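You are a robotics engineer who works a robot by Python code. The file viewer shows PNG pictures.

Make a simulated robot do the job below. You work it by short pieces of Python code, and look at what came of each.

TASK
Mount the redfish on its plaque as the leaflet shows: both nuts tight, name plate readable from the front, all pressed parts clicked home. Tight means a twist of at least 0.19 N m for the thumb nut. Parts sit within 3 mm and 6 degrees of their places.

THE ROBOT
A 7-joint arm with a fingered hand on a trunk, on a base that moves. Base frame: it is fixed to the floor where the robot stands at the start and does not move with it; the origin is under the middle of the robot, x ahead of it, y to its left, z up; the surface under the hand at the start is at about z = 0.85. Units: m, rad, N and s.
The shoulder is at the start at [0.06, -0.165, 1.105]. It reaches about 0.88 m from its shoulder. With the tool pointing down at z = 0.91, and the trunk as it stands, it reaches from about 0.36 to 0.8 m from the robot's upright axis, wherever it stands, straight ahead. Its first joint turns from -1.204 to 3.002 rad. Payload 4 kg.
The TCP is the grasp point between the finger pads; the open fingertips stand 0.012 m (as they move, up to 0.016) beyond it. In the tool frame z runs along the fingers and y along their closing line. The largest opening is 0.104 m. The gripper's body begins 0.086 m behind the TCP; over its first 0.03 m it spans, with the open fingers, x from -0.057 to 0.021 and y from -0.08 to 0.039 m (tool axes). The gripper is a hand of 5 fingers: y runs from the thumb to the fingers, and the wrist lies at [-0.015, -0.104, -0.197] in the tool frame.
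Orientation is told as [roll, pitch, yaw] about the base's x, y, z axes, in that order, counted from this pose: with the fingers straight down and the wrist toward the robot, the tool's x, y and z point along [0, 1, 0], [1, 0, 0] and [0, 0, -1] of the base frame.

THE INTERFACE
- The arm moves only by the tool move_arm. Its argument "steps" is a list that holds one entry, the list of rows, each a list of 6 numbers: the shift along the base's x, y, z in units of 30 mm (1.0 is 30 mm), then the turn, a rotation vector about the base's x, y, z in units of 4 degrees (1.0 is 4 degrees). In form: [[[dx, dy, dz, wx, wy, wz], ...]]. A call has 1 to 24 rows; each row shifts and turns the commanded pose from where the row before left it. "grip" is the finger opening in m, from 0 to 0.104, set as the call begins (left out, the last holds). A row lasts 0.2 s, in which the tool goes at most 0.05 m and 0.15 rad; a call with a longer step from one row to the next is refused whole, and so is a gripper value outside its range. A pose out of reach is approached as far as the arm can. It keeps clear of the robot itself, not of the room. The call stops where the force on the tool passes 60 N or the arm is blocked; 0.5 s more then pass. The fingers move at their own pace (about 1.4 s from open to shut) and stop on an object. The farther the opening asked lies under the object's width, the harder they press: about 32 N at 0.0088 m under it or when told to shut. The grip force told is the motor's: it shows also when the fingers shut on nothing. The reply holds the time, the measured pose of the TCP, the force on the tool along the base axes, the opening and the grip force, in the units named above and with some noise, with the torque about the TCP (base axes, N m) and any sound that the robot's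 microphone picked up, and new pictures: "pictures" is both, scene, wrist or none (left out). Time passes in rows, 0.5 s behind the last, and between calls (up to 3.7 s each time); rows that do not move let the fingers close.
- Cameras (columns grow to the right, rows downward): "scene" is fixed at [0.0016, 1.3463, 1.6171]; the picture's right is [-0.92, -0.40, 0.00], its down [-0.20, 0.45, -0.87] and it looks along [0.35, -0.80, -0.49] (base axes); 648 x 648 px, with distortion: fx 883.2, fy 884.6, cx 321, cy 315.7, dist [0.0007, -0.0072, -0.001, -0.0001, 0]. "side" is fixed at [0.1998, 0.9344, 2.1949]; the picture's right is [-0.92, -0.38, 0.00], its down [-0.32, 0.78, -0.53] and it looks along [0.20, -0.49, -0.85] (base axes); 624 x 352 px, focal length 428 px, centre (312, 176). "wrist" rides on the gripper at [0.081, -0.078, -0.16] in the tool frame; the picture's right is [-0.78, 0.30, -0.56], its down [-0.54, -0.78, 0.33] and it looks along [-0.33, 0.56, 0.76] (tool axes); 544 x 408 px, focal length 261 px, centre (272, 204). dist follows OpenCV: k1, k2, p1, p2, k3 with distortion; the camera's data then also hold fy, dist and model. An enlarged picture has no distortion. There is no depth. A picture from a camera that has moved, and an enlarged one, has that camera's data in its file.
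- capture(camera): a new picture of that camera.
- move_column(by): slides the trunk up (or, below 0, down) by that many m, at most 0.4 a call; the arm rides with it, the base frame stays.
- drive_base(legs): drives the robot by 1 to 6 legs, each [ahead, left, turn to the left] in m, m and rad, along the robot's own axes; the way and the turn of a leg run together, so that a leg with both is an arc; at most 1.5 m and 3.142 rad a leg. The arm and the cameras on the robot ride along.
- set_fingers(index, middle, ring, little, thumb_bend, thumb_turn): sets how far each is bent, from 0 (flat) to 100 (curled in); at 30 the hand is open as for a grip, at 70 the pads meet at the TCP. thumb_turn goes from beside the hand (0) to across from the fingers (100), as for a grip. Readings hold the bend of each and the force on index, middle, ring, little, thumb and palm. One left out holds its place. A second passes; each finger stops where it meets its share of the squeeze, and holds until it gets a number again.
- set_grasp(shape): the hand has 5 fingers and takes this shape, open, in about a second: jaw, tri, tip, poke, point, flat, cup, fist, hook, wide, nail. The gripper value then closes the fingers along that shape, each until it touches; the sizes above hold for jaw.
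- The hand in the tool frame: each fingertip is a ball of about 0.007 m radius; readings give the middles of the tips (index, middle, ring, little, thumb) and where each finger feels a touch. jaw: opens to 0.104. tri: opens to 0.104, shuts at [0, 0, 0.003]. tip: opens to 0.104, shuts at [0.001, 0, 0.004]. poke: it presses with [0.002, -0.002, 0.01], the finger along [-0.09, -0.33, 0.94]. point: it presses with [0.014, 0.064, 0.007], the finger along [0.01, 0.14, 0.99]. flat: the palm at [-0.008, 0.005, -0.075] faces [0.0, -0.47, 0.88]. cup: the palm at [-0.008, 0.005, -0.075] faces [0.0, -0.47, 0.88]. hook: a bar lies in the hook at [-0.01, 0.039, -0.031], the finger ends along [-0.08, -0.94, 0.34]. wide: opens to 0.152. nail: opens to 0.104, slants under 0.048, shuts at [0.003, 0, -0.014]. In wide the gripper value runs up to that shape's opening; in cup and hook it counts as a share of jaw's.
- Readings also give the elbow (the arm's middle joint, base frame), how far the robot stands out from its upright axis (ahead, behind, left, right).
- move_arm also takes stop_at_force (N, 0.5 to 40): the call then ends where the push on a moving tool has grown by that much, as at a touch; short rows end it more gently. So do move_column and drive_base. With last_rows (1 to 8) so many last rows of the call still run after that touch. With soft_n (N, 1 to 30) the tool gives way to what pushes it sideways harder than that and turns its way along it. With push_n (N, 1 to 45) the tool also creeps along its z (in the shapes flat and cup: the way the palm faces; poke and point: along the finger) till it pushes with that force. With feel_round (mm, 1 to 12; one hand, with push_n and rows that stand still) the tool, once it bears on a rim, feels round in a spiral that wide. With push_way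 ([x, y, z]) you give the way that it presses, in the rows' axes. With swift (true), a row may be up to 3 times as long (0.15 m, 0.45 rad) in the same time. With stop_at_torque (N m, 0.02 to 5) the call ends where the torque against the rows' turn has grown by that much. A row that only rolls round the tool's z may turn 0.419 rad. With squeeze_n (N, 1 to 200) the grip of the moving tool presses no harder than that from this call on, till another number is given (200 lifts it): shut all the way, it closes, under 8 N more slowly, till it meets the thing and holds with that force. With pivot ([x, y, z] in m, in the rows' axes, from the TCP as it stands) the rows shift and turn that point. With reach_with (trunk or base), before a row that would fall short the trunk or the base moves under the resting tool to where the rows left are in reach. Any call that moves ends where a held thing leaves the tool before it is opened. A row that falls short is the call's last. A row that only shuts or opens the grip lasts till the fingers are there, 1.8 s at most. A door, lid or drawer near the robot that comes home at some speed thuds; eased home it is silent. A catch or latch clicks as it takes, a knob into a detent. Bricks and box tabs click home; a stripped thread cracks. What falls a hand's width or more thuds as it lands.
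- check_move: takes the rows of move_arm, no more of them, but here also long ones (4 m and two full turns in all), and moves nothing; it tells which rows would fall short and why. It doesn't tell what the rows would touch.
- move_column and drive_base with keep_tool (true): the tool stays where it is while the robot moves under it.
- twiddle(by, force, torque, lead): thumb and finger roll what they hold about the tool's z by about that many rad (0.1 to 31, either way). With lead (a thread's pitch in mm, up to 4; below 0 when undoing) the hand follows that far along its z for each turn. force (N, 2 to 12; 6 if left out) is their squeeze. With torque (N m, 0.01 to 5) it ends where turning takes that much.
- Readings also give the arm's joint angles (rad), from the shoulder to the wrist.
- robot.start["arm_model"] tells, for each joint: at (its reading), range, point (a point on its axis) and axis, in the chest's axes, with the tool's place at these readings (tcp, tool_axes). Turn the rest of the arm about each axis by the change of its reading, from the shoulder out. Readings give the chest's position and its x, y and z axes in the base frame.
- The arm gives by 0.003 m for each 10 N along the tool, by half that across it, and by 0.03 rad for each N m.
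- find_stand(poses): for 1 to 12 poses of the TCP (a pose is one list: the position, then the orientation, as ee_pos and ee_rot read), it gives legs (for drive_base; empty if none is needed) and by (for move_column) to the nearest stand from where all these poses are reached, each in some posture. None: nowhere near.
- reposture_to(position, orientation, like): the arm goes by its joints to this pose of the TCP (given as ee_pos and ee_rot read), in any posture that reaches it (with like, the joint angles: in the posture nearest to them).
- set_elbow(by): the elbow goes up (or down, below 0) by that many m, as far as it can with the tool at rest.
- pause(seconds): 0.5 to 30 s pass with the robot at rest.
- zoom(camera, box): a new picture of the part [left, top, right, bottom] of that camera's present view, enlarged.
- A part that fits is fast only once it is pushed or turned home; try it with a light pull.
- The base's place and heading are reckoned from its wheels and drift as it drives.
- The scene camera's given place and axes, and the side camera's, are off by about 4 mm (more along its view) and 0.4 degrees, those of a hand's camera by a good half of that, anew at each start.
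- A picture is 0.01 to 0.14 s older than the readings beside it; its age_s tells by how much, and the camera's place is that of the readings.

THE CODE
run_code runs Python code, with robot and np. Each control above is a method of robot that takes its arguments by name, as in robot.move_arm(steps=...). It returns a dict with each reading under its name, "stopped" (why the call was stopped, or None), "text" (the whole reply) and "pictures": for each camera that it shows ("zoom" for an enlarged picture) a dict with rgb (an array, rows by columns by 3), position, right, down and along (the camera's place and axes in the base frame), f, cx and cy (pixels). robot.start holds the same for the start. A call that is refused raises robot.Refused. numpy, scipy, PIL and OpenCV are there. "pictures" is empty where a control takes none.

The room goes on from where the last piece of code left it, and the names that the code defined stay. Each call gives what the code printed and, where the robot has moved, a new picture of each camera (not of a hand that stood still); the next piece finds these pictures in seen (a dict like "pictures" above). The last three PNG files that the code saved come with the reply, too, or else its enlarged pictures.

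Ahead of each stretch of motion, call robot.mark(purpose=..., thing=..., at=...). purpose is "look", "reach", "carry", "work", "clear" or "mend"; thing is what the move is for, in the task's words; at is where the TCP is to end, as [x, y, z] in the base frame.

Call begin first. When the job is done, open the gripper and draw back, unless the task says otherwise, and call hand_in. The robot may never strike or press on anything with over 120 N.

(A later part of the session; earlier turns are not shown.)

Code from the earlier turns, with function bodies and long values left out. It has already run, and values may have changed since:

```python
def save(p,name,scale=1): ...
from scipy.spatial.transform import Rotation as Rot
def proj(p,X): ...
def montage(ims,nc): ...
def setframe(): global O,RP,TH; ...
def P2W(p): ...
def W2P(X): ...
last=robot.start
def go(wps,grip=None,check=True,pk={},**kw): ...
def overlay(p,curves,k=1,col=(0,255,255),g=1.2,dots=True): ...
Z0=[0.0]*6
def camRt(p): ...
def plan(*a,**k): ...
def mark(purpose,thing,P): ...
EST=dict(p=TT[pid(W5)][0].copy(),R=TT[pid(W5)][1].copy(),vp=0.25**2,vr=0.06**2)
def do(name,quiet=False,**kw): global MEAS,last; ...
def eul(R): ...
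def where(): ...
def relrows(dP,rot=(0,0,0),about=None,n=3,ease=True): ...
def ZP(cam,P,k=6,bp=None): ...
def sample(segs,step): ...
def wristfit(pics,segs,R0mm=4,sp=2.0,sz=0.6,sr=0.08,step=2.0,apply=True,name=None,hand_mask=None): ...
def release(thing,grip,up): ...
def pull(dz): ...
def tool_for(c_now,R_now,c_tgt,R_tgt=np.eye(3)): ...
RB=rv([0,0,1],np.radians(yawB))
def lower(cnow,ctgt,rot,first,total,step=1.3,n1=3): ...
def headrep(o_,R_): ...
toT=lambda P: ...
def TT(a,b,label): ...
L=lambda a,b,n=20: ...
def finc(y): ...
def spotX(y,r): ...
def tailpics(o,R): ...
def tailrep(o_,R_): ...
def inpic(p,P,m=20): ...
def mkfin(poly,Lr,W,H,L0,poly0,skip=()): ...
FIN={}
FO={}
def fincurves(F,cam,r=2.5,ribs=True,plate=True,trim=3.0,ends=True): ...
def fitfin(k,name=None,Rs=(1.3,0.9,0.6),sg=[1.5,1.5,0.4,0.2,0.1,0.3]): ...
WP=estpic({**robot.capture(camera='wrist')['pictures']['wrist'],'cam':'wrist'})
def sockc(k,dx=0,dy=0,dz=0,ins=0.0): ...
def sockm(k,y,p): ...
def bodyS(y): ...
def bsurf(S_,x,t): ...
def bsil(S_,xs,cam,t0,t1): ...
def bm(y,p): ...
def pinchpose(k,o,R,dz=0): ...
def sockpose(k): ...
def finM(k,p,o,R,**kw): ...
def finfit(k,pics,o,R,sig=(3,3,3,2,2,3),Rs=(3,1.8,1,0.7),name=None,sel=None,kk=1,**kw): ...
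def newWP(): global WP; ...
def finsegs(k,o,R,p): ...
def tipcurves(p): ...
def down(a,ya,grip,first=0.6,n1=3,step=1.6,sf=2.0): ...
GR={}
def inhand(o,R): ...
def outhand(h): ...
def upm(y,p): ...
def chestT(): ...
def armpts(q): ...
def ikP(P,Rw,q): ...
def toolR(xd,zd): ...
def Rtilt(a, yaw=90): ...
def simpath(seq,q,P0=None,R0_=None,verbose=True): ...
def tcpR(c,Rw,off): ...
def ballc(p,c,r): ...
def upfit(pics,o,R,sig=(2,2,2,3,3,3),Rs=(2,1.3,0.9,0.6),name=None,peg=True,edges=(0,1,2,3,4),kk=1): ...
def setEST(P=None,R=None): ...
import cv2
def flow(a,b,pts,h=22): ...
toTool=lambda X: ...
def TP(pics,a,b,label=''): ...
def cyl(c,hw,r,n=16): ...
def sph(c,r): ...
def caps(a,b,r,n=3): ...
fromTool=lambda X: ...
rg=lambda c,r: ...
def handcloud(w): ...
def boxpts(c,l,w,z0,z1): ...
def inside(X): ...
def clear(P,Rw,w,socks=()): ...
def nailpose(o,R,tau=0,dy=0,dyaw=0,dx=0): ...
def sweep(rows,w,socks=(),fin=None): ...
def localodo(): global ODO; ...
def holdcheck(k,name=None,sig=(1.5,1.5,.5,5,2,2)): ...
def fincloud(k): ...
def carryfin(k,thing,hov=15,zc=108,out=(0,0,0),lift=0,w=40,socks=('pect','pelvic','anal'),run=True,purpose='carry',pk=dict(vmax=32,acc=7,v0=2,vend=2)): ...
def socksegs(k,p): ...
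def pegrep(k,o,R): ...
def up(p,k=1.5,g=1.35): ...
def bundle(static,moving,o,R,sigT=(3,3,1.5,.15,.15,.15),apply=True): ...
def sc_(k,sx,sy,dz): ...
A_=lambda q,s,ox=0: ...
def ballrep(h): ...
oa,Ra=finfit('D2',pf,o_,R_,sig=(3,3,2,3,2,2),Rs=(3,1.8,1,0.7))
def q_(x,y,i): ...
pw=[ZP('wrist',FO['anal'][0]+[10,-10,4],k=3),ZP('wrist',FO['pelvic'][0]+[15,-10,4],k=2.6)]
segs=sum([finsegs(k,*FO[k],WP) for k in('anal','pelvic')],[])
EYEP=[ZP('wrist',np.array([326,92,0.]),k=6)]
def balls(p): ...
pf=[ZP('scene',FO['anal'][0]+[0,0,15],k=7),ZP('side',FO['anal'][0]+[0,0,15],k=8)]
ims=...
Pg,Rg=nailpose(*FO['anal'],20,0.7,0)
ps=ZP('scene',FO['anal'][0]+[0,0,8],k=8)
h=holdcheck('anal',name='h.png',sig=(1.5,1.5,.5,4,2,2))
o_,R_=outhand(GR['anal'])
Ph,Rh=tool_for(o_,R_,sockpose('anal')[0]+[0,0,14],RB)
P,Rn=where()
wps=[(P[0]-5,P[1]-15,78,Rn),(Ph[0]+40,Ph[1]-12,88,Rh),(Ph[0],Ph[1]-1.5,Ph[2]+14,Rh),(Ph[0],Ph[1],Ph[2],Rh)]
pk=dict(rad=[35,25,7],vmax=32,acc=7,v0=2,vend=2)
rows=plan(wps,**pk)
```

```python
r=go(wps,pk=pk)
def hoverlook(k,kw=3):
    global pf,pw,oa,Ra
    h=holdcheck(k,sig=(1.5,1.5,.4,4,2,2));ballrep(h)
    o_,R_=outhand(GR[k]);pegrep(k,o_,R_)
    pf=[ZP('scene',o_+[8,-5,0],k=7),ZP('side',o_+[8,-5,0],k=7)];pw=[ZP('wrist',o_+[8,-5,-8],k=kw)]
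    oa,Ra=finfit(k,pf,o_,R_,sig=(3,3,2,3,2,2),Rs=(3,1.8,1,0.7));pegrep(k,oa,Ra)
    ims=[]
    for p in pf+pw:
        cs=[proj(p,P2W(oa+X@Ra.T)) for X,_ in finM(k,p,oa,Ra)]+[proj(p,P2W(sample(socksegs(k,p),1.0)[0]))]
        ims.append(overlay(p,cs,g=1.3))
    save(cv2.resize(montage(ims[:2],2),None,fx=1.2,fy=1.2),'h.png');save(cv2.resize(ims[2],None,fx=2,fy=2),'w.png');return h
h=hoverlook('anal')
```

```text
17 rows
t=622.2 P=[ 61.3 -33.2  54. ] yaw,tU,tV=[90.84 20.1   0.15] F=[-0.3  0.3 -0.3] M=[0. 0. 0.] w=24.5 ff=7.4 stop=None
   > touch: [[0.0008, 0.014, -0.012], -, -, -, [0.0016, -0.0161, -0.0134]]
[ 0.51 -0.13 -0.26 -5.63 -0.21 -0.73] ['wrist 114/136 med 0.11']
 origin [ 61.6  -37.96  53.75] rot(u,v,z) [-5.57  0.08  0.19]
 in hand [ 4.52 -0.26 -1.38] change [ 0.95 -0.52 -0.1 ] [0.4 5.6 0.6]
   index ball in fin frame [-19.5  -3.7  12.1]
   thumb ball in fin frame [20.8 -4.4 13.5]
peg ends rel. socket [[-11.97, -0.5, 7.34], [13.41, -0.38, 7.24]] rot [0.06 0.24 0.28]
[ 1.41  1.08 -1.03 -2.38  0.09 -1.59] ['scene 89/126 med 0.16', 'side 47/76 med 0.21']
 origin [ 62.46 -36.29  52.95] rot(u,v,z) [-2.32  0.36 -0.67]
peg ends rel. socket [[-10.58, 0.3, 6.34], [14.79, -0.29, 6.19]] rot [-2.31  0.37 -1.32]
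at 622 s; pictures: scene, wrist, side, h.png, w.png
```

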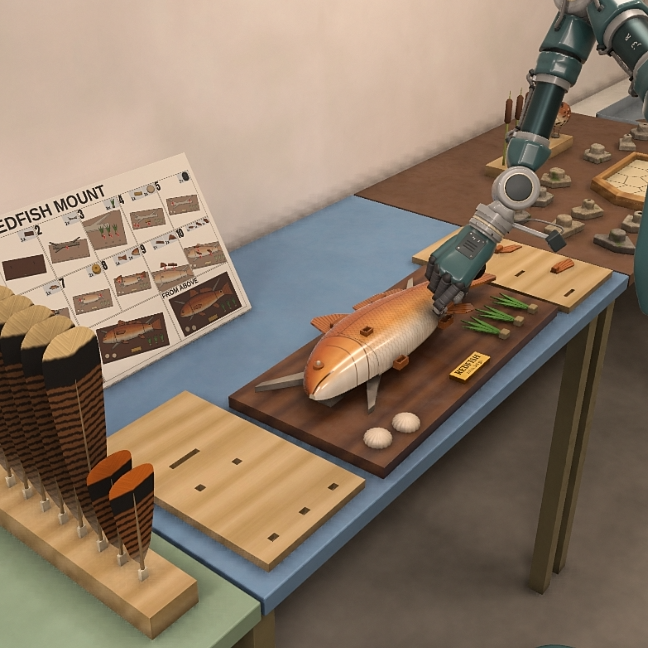

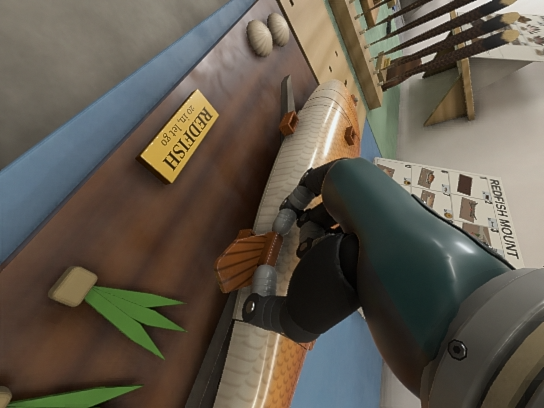

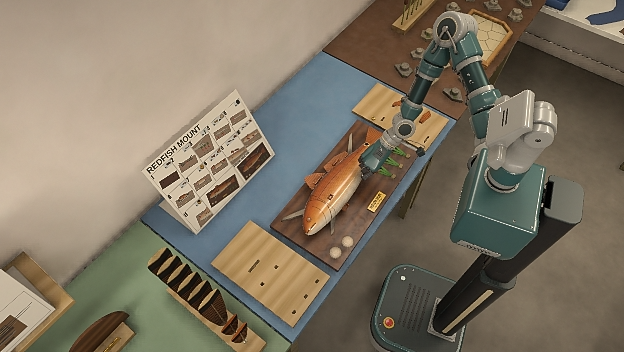

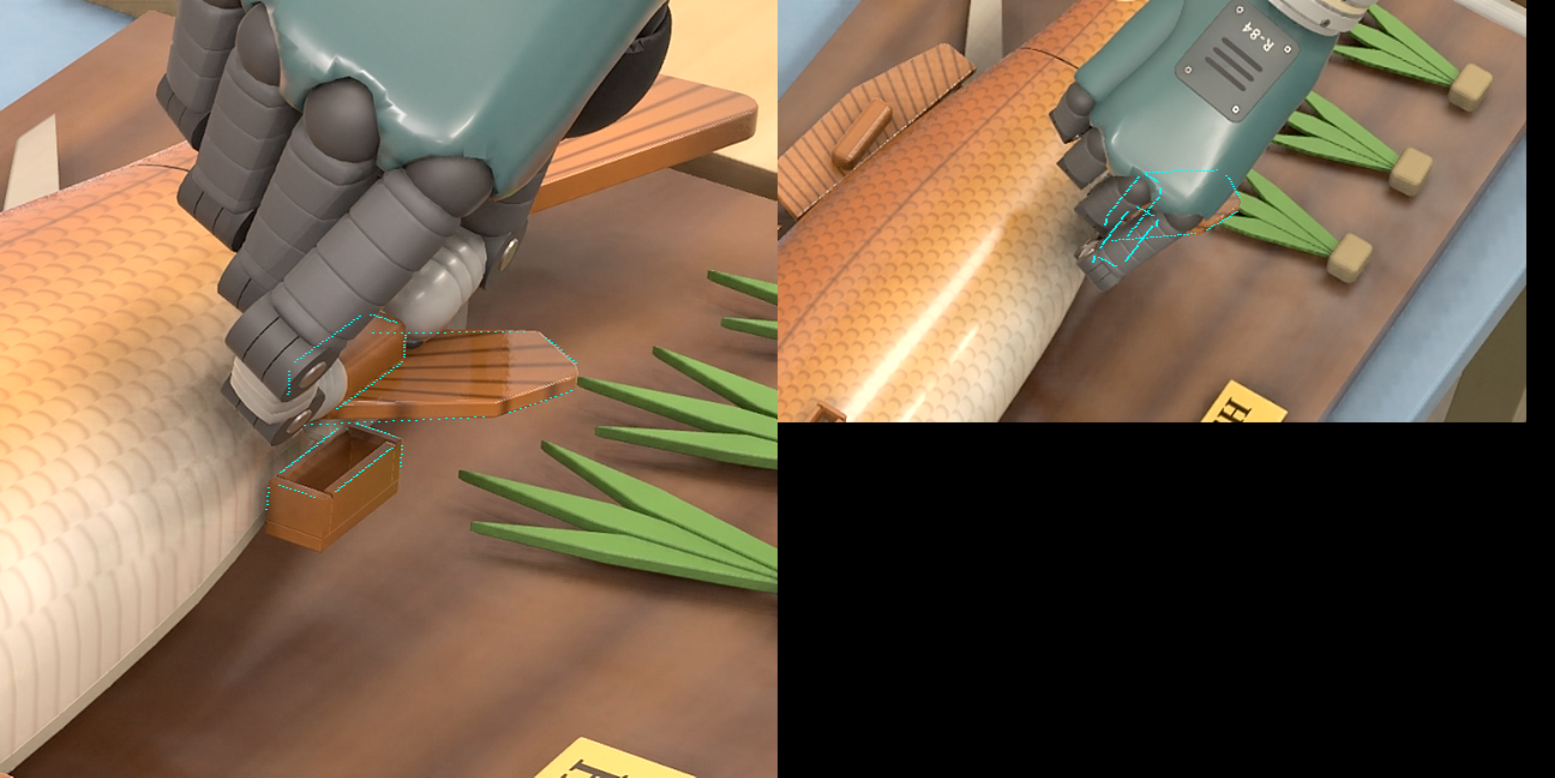

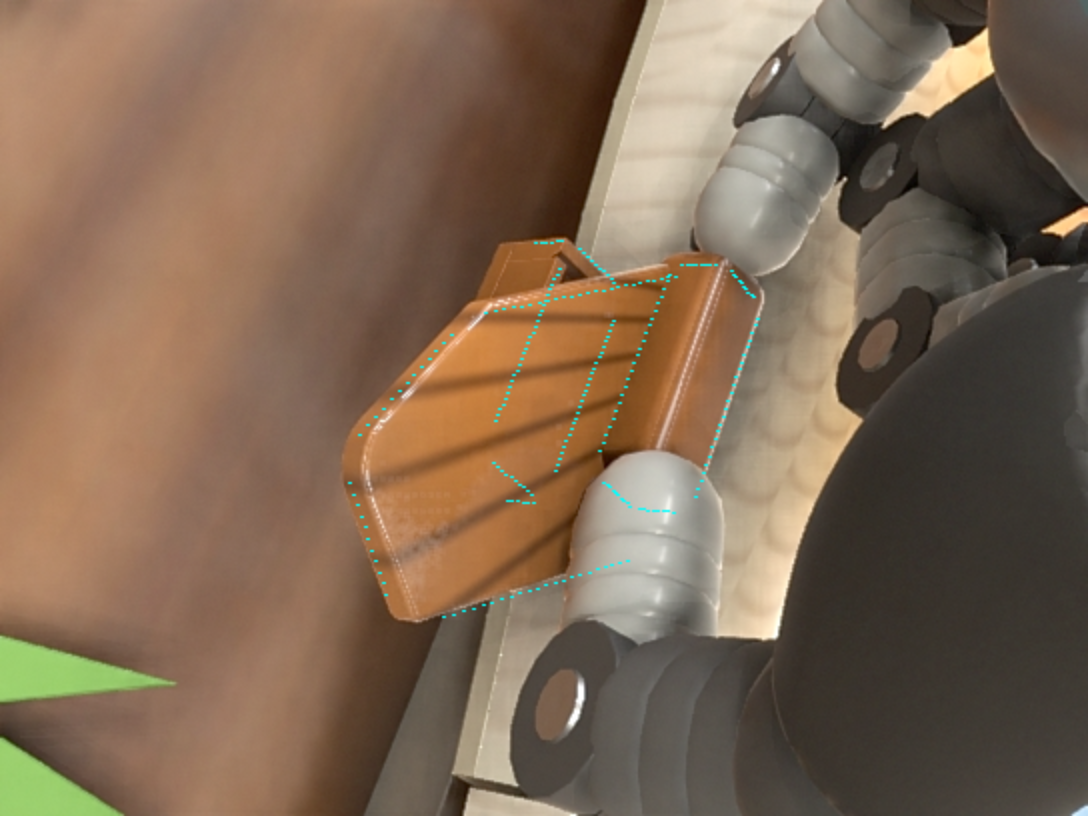

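```python
newWP();o_,R_=outhand(GR['anal'])
pa=[ZP('wrist',sockpose('pelvic')[0]-[0,0,5],k=8),ZP('wrist',sockpose('pect')[0]-[0,0,3],k=8),ZP('wrist',sc_('anal',-1,0,-4),k=8),ZP('wrist',sockpose('D2')[0]+[50,0,0],k=6)]
ims=[overlay(p,[proj(p,P2W(sample(sum([socksegs(k,p) for k in('pect','anal','pelvic')],[]),1.0)[0]))],g=1.4) for p in pa]
save(cv2.resize(montage(ims,2),None,fx=1.4,fy=1.4),'a.png')
ps=ZP('scene',o_+[8,-12,-5],k=13);save(cv2.resize(overlay(ps,[],g=1.5),None,fx=1.8,fy=1.8,interpolation=cv2.INTER_CUBIC),'s.png')
```

```text
at 622 s; pictures: a.png, s.png
```

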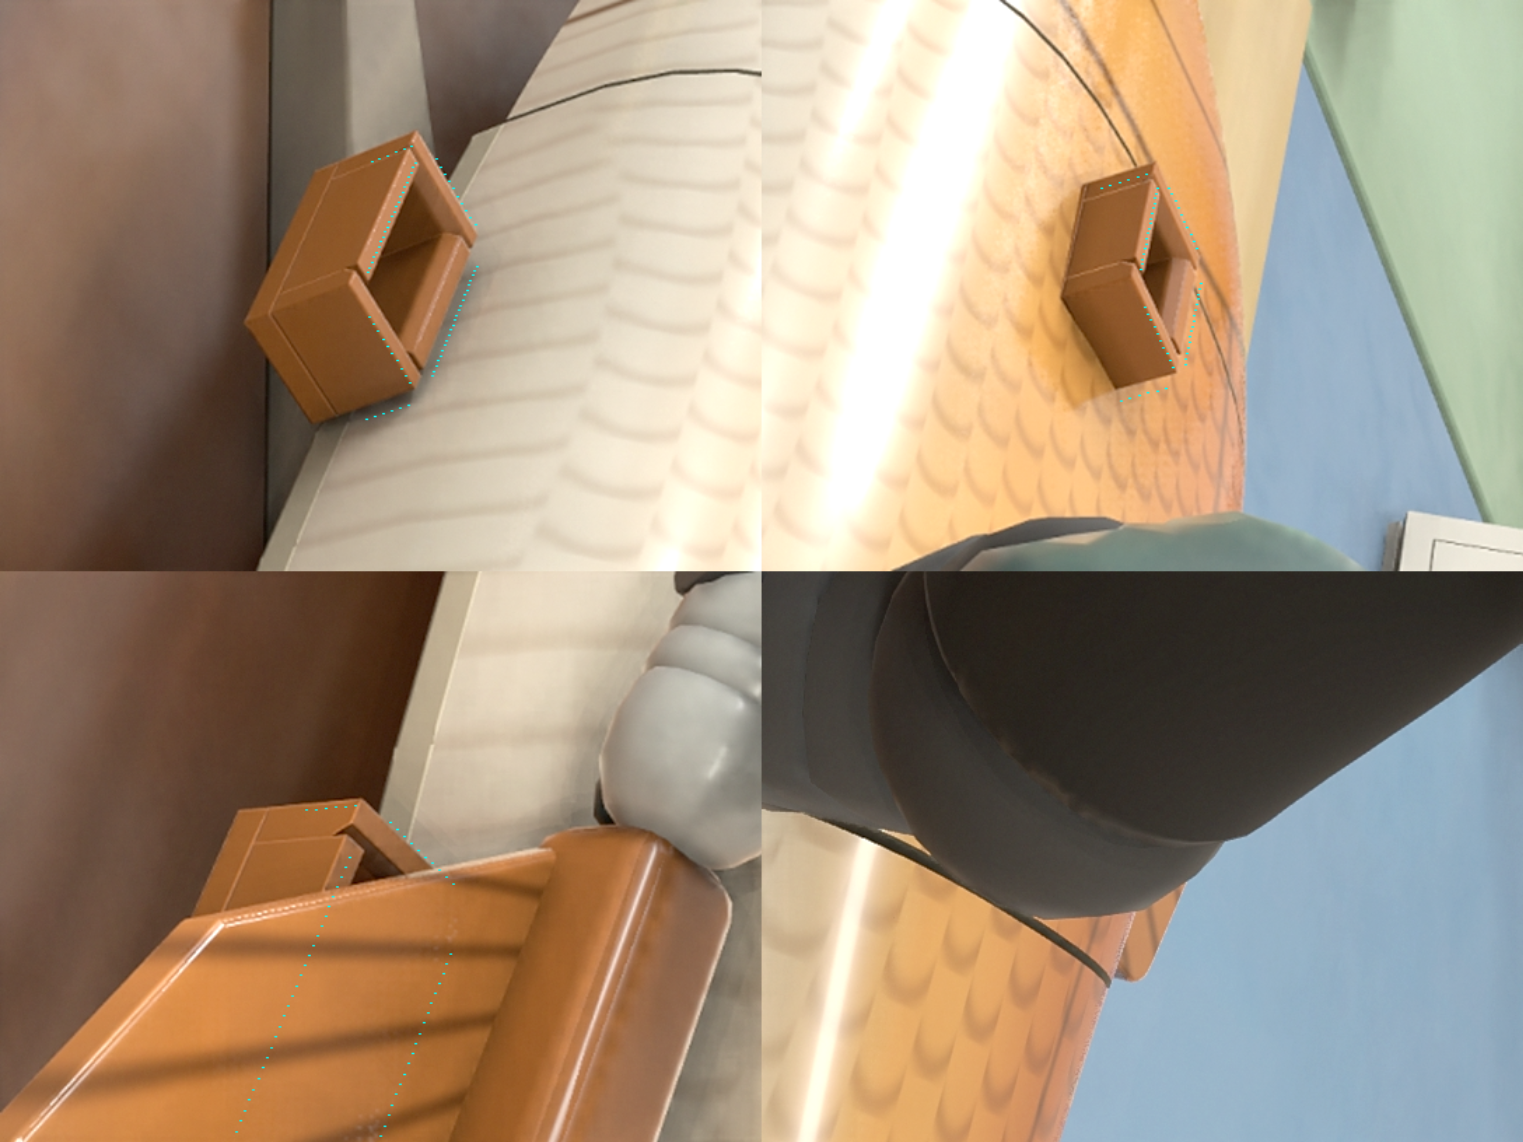

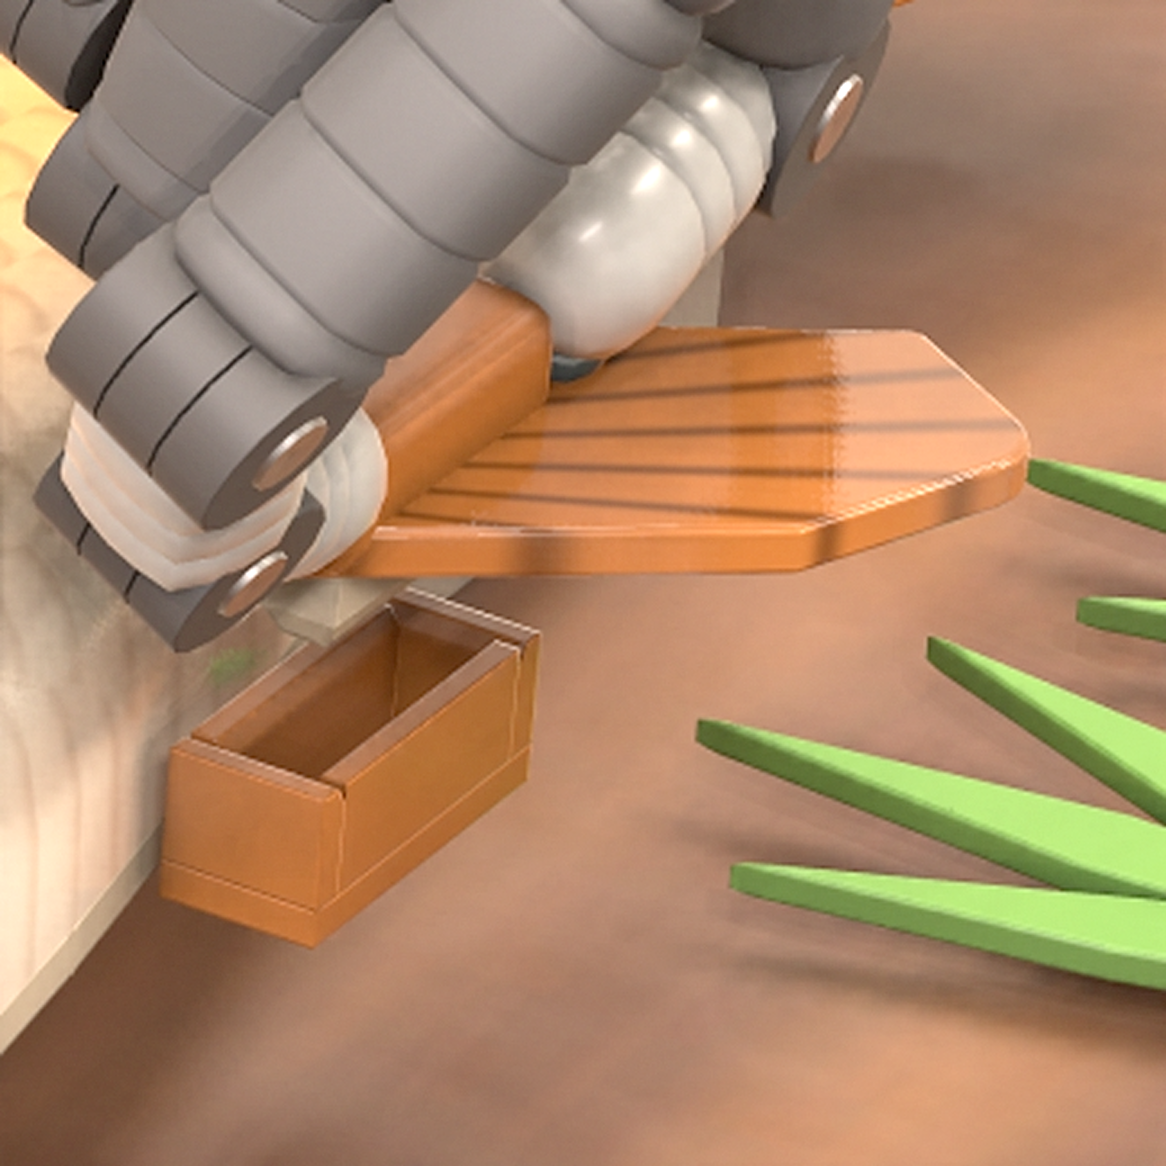

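```python
st=[(pa[0],q_(415,130,0),sc_('pelvic',-1,-1,-.2)),(pa[0],q_(349,272,0),sc_('pelvic',1,-1,-.2)),(pa[0],q_(421,384,0),sc_('pelvic',1,1,-.2)),(pa[0],q_(477,237,0),sc_('pelvic',-1,1,-.2)),
    (pa[0],q_(245,321,0),sc_('pelvic',1,-1,-12)),(pa[0],q_(316,169,0),sc_('pelvic',-1,-1,-12)),
    (pa[1],q_(1153,162,1),sc_('pect',-1,-1,-.2)),(pa[1],q_(1131,263,1),sc_('pect',1,-1,-.2)),(pa[1],q_(1178,371,1),sc_('pect',1,1,-.2)),(pa[1],q_(1198,262,1),sc_('pect',-1,1,-.2)),
    (pa[2],q_(361,798,2),sc_('anal',-1,-1,-.2)),(pa[2],q_(239,810,2),sc_('anal',-1,-1,-12))]
bundle(st,[],oa,Ra,sigT=(2,2,1.5,.15,.15,.15),apply=True);print(where()[0],eul(where()[1]))
newWP();o_,R_=outhand(GR['anal']);pegrep('anal',o_,R_)
pw2=[ZP('wrist',o_+[8,-5,0],k=4)]
od,Rd=finfit('anal',[ps]+pw2,o_,R_,sig=(3,3,2,3,2,2),Rs=(2,1.2,0.8,0.6));pegrep('anal',od,Rd)
def pegbox(k,o,R,ch=1.3):
    l=FIN[k]['L0']/2-2;w=3.2;out=[]
    for (a,b,z) in[(l,w,-7+ch),(l-ch,w-ch,-7)]:
        c=[(-a,-b),(a,-b),(a,b),(-a,b),(-a,-b)]
        for i in range(4): out.append(o+np.linspace((*c[i],z),(*c[i+1],z),12)@R.T)
    return out
ims=[]
for p in [ps]+pw2:
    cs=[proj(p,P2W(od+X@Rd.T)) for X,_ in finM('anal',p,od,Rd)]+[proj(p,P2W(sample(socksegs('anal',p),1.0)[0]))]+[proj(p,P2W(X)) for X in pegbox('anal',od,Rd)]
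    ims.append(overlay(p,cs,g=1.4))
save(cv2.resize(montage(ims,2),None,fx=1.45,fy=1.45),'a.png')
```

```text
tool [-0.43  1.65 -0.71  0.03  0.12 -0.04] res [0.27 1.25 0.89 0.57 0.29 0.03 0.47 1.55 0.34 0.9  0.11 0.16]
[ 60.8446 -31.5975  53.3033] [90.7999 20.1333  0.2581]
peg ends rel. socket [[-12.39, 1.16, 6.66], [12.98, 1.27, 6.5]] rot [0.1  0.37 0.24]
[ 1.27 -1.39  1.22 -0.26  0.73 -0.75] ['scene 107/115 med 0.07', 'wrist 108/128 med 0.09']
 origin [ 61.81 -36.82  54.49] rot(u,v,z) [-0.16  1.09  0.14]
peg ends rel. socket [[-11.32, -0.14, 8.04], [14.04, -0.36, 7.56]] rot [-0.15  1.09 -0.51]
at 622 s; pictures: a.png
```

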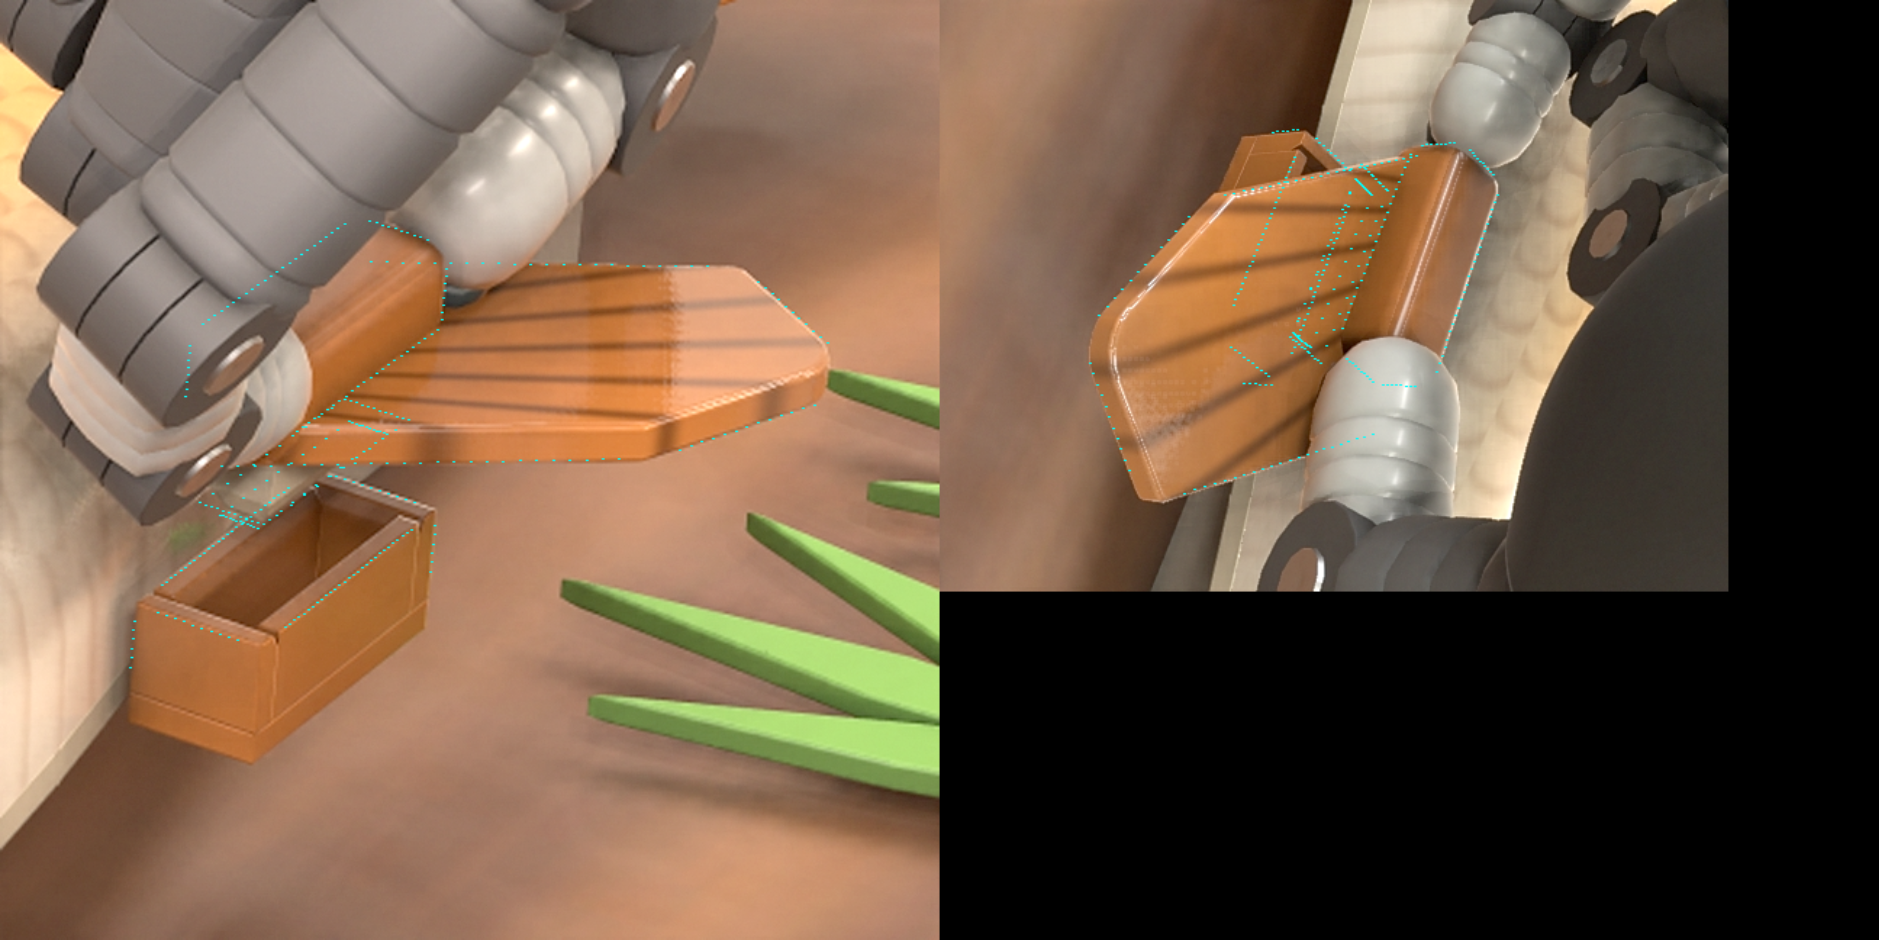

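```python
localodo()
cn=od+Rd@np.array([-0.1,0.1,-7.]);rot=np.degrees(Rot.from_matrix(RB@Rd.T).as_rotvec())*0.8;ct=sockpose('anal')[0]
GR['anal']=inhand(od,Rd)
mark('work','anal fin',where()[0]+[-1.3,0,-14.8])
rows=lower(cn,ct,rot,5.0,19.0,step=1.3,n1=3)
r=do('move_arm',steps=[rows],stop_at_force=9)
pegrep('anal',*outhand(GR['anal']))
ps=ZP('scene',ct+[8,-12,0],k=10);save(overlay(ps,[],g=1.4),'s.png')
```

```text
local bias [ 0.1  1.1 -1.1]
t=625.8 P=[ 58.2 -30.2  38.4] yaw,tU,tV=[91.44 20.08 -0.44] F=[ 3.  -0.4  3. ] M=[-0.06 -0.06  0.01] w=24.9 ff=6.6 stop=stopped in row 14: the force on the tool changed by as much as was asked; the commanded pose now lies on the row's line, as far along as the tool got
   > touch: [[0.0009, 0.0138, -0.0113], -, -, -, [0.0032, -0.0157, -0.0109]]
   > heard: snap
   > stopped in row 14: the force on the tool changed by as much as was asked; the commanded pose now lies on the row's line, as far along as the tool got
peg ends rel. socket [[-13.79, 1.13, -7.07], [11.59, 1.17, -7.15]] rot [-0.22  0.17  0.09]
at 626 s; pictures: scene, wrist, side, s.png
```

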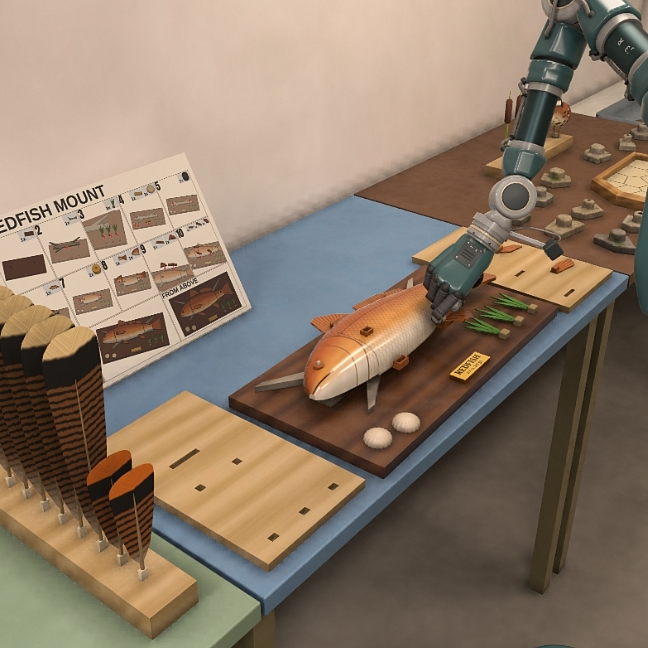

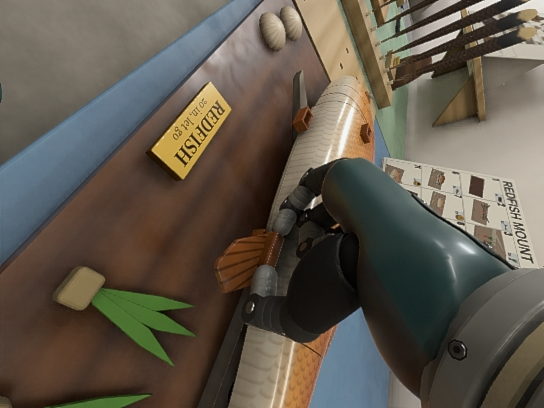

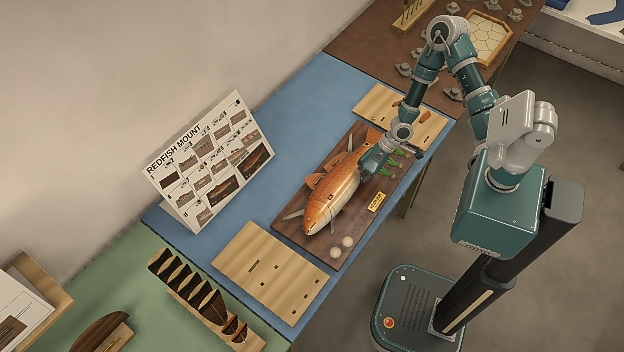

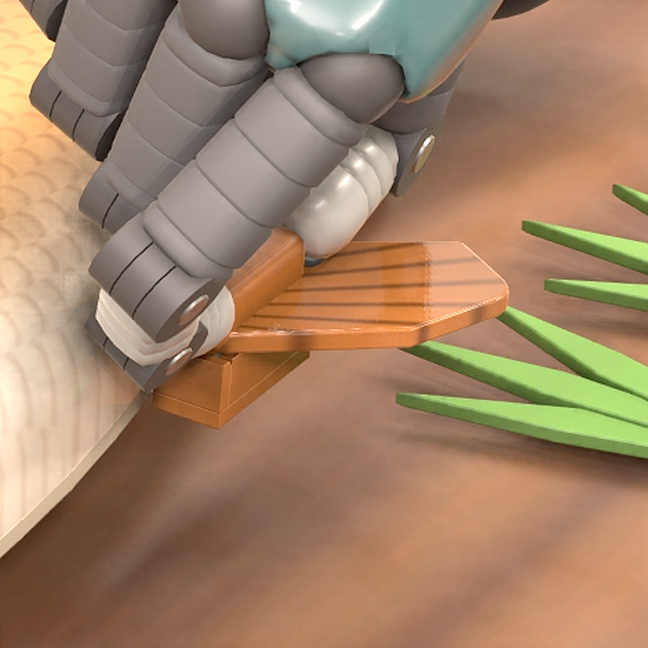

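```python
f=pull(4.5);print(f);pegrep('anal',*outhand(GR['anal']))
ps=ZP('scene',ct+[8,-12,0],k=10);save(overlay(ps,[],g=1.4),'s.png')
for tau in(18,22,26):
    print(tau,[(float(c[0]),c[1]) for c in[(clear(*nailpose(*sockpose('pelvic'),tau,dy,dyaw),w_,('pect',))) for dy,dyaw in[(0.7,0),(0.7,-3),(0.7,3)] for w_ in(19,30)]])
```

```text
t=626.6 P=[ 59.  -30.9  41.6] yaw,tU,tV=[91.48 20.14 -0.48] F=[-0.1  1.4 -4.1] M=[0.04 0.02 0.02] w=23.8 ff=7.3 stop=None
   > mean force: [-0.02, -1.15, -3.8]
   > touch: [[0.0019, 0.0136, -0.011], -, -, -, [0.0011, -0.016, -0.0087]]
-3.8
peg ends rel. socket [[-13.04, 0.46, -3.88], [12.34, 0.52, -3.93]] rot [-0.16  0.13  0.12]
18 [(0.5, 'thumb IP'), (0.6, 'thumb IP'), (2.5, 'thumb IP'), (2.8, 'thumb IP'), (-1.5, 'thumb IP'), (-1.7, 'thumb IP')]
22 [(1.3, 'thumb IP'), (1.4, 'thumb IP'), (3.3, 'thumb IP'), (3.6, 'thumb IP'), (-0.7, 'thumb IP'), (-0.8, 'thumb IP')]
26 [(2.2, 'thumb IP'), (2.3, 'thumb IP'), (4.2, 'thumb IP'), (4.5, 'thumb IP'), (0.3, 'thumb IP'), (0.3, 'thumb IP')]
at 627 s; pictures: scene, wrist, side, s.png
```

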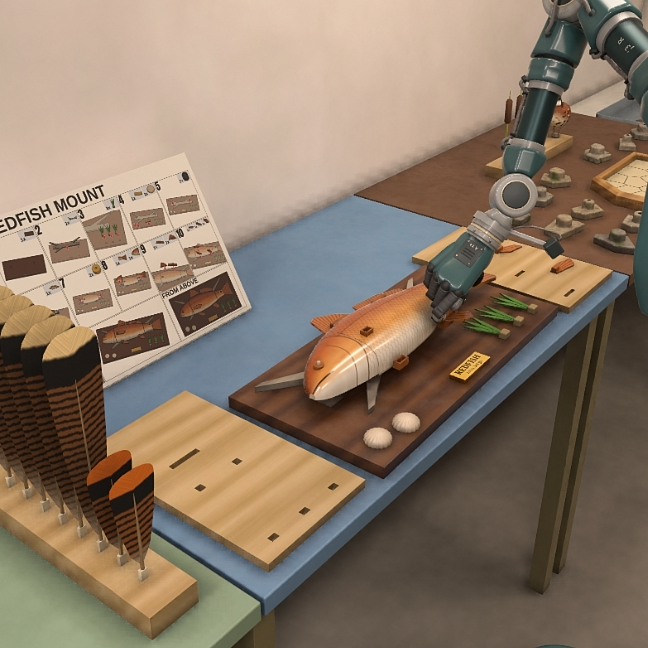

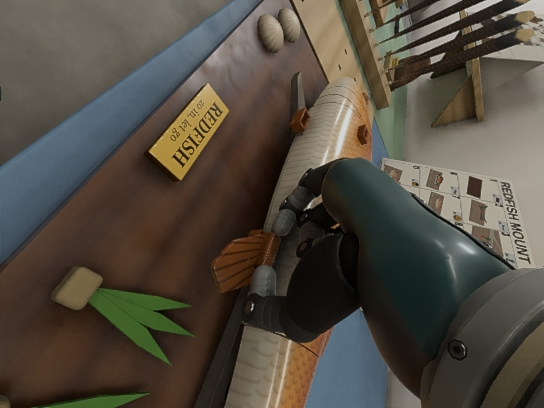

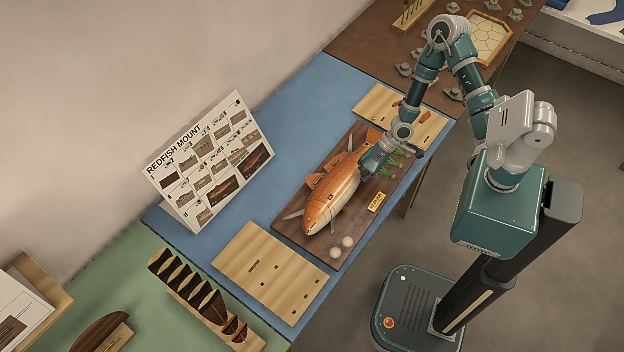

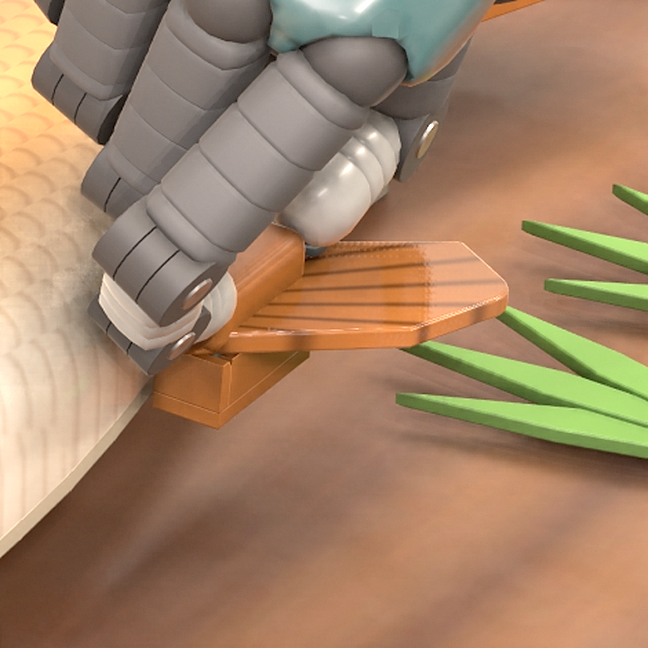

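```python
Pg,Rg=nailpose(*FO['pelvic'],22,1.2,-3);print(Pg,eul(Rg),clear(*nailpose(*sockpose('pelvic'),22,1.2,-3),19,('pect',)))
P,Rn=where()
wps=[(P[0],P[1]-3,P[2]+22,Rn),(P[0]+30,P[1]-8,88,Rn),(Pg[0]-60,Pg[1]-10,80,Rg),(Pg[0],Pg[1],Pg[2]+48,Rg),(Pg[0],Pg[1],Pg[2]+21,Rg)]
pk=dict(rad=[10,25,40,12],vmax=42,acc=10,v0=2,vend=2)
rows=plan(wps,**pk);sweep(rows,36,('pect',));print(robot.check_move(steps=[rows])['text'][:60])
r=release('anal fin',0.036,40)
mark('reach','pelvic fin',Pg)
r=go(wps,pk=pk)
newWP()
pw=[ZP('wrist',FO['pelvic'][0]+[15,-10,4],k=3),ZP('wrist',FO['pect'][0]+[25,0,4],k=2.2)]
segs=sum([finsegs(k,*FO[k],WP) for k in('pelvic',)],[])
x=wristfit(pw[:1],segs,R0mm=4,sp=3,sz=1.2,sr=0.1,step=1.2,name='wf.png',apply=True);localodo()
def ballview(k):
    pf=[ZP('scene',FO[k][0]+[0,0,15],k=8),ZP('side',FO[k][0]+[0,0,15],k=8)]
    ims=[overlay(p,balls(p)+[proj(p,P2W(FO[k][0]+X@FO[k][1].T)) for X,_ in finM(k,p,*FO[k])],g=1.3) for p in pf]
    save(cv2.resize(montage(ims,2),None,fx=1.3,fy=1.3),'a.png')
ballview('pelvic')
pf=[ZP('scene',sockpose('anal')[0]+[10,-10,4],k=6),ZP('side',sockpose('anal')[0]+[10,-10,4],k=6)]
o1,R1=finfit('anal',pf,*sockpose('anal'),sig=(1.5,1.5,1.5,2,2,2),Rs=(2,1.2,0.8),name='d1.png');pegrep('anal',o1,R1)
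```

```text
[439.4459  65.6259  -5.2019] [86.2486 21.9573 -1.4044] (np.float64(2.8), 'thumb IP')
clearance 6 17 34 41 37 36 45 63 94 125 155 178 196 202 202 202
every row is in reach
fingertips at the last pose, as now be
t=628.1 P=[ 58.9 -31.4  41.6] yaw,tU,tV=[91.5  20.11 -0.41] F=[-0.6 -0.2  0.1] M=[-0.    0.01  0.01] w=35.9 ff=0.1 stop=None
   > mean force: [0.28, -0.15, -0.88]
16 rows
t=631.7 P=[440.   66.5  15.3] yaw,tU,tV=[86.13 21.9  -1.53] F=[ 0.8 -0.6 -0.1] M=[-0.03  0.01 -0.01] w=35.9 ff=0.0 stop=None
wristfit d= [ 0.74 -0.82  0.61  0.02  0.04 -0.17] n=122 inl=93 med=0.13 mm
tool [440.73  65.64  15.88] [85.95 21.91 -1.56]
local bias [ 0.6 -0.  -0.2]
[ 0.5   0.61 -0.11 -0.61  0.52  0.35] ['scene 133/141 med 0.09', 'side 85/142 med 0.18']
 origin [ 60.74 -36.08  39.57] rot(u,v,z) [-0.61  0.52  1.  ]
peg ends rel. socket [[-12.32, 0.37, -7.0], [13.05, 0.52, -7.23]] rot [-0.61  0.52  0.35]
at 632 s; pictures: scene, wrist, side, wf.png, a.png, d1.png
```

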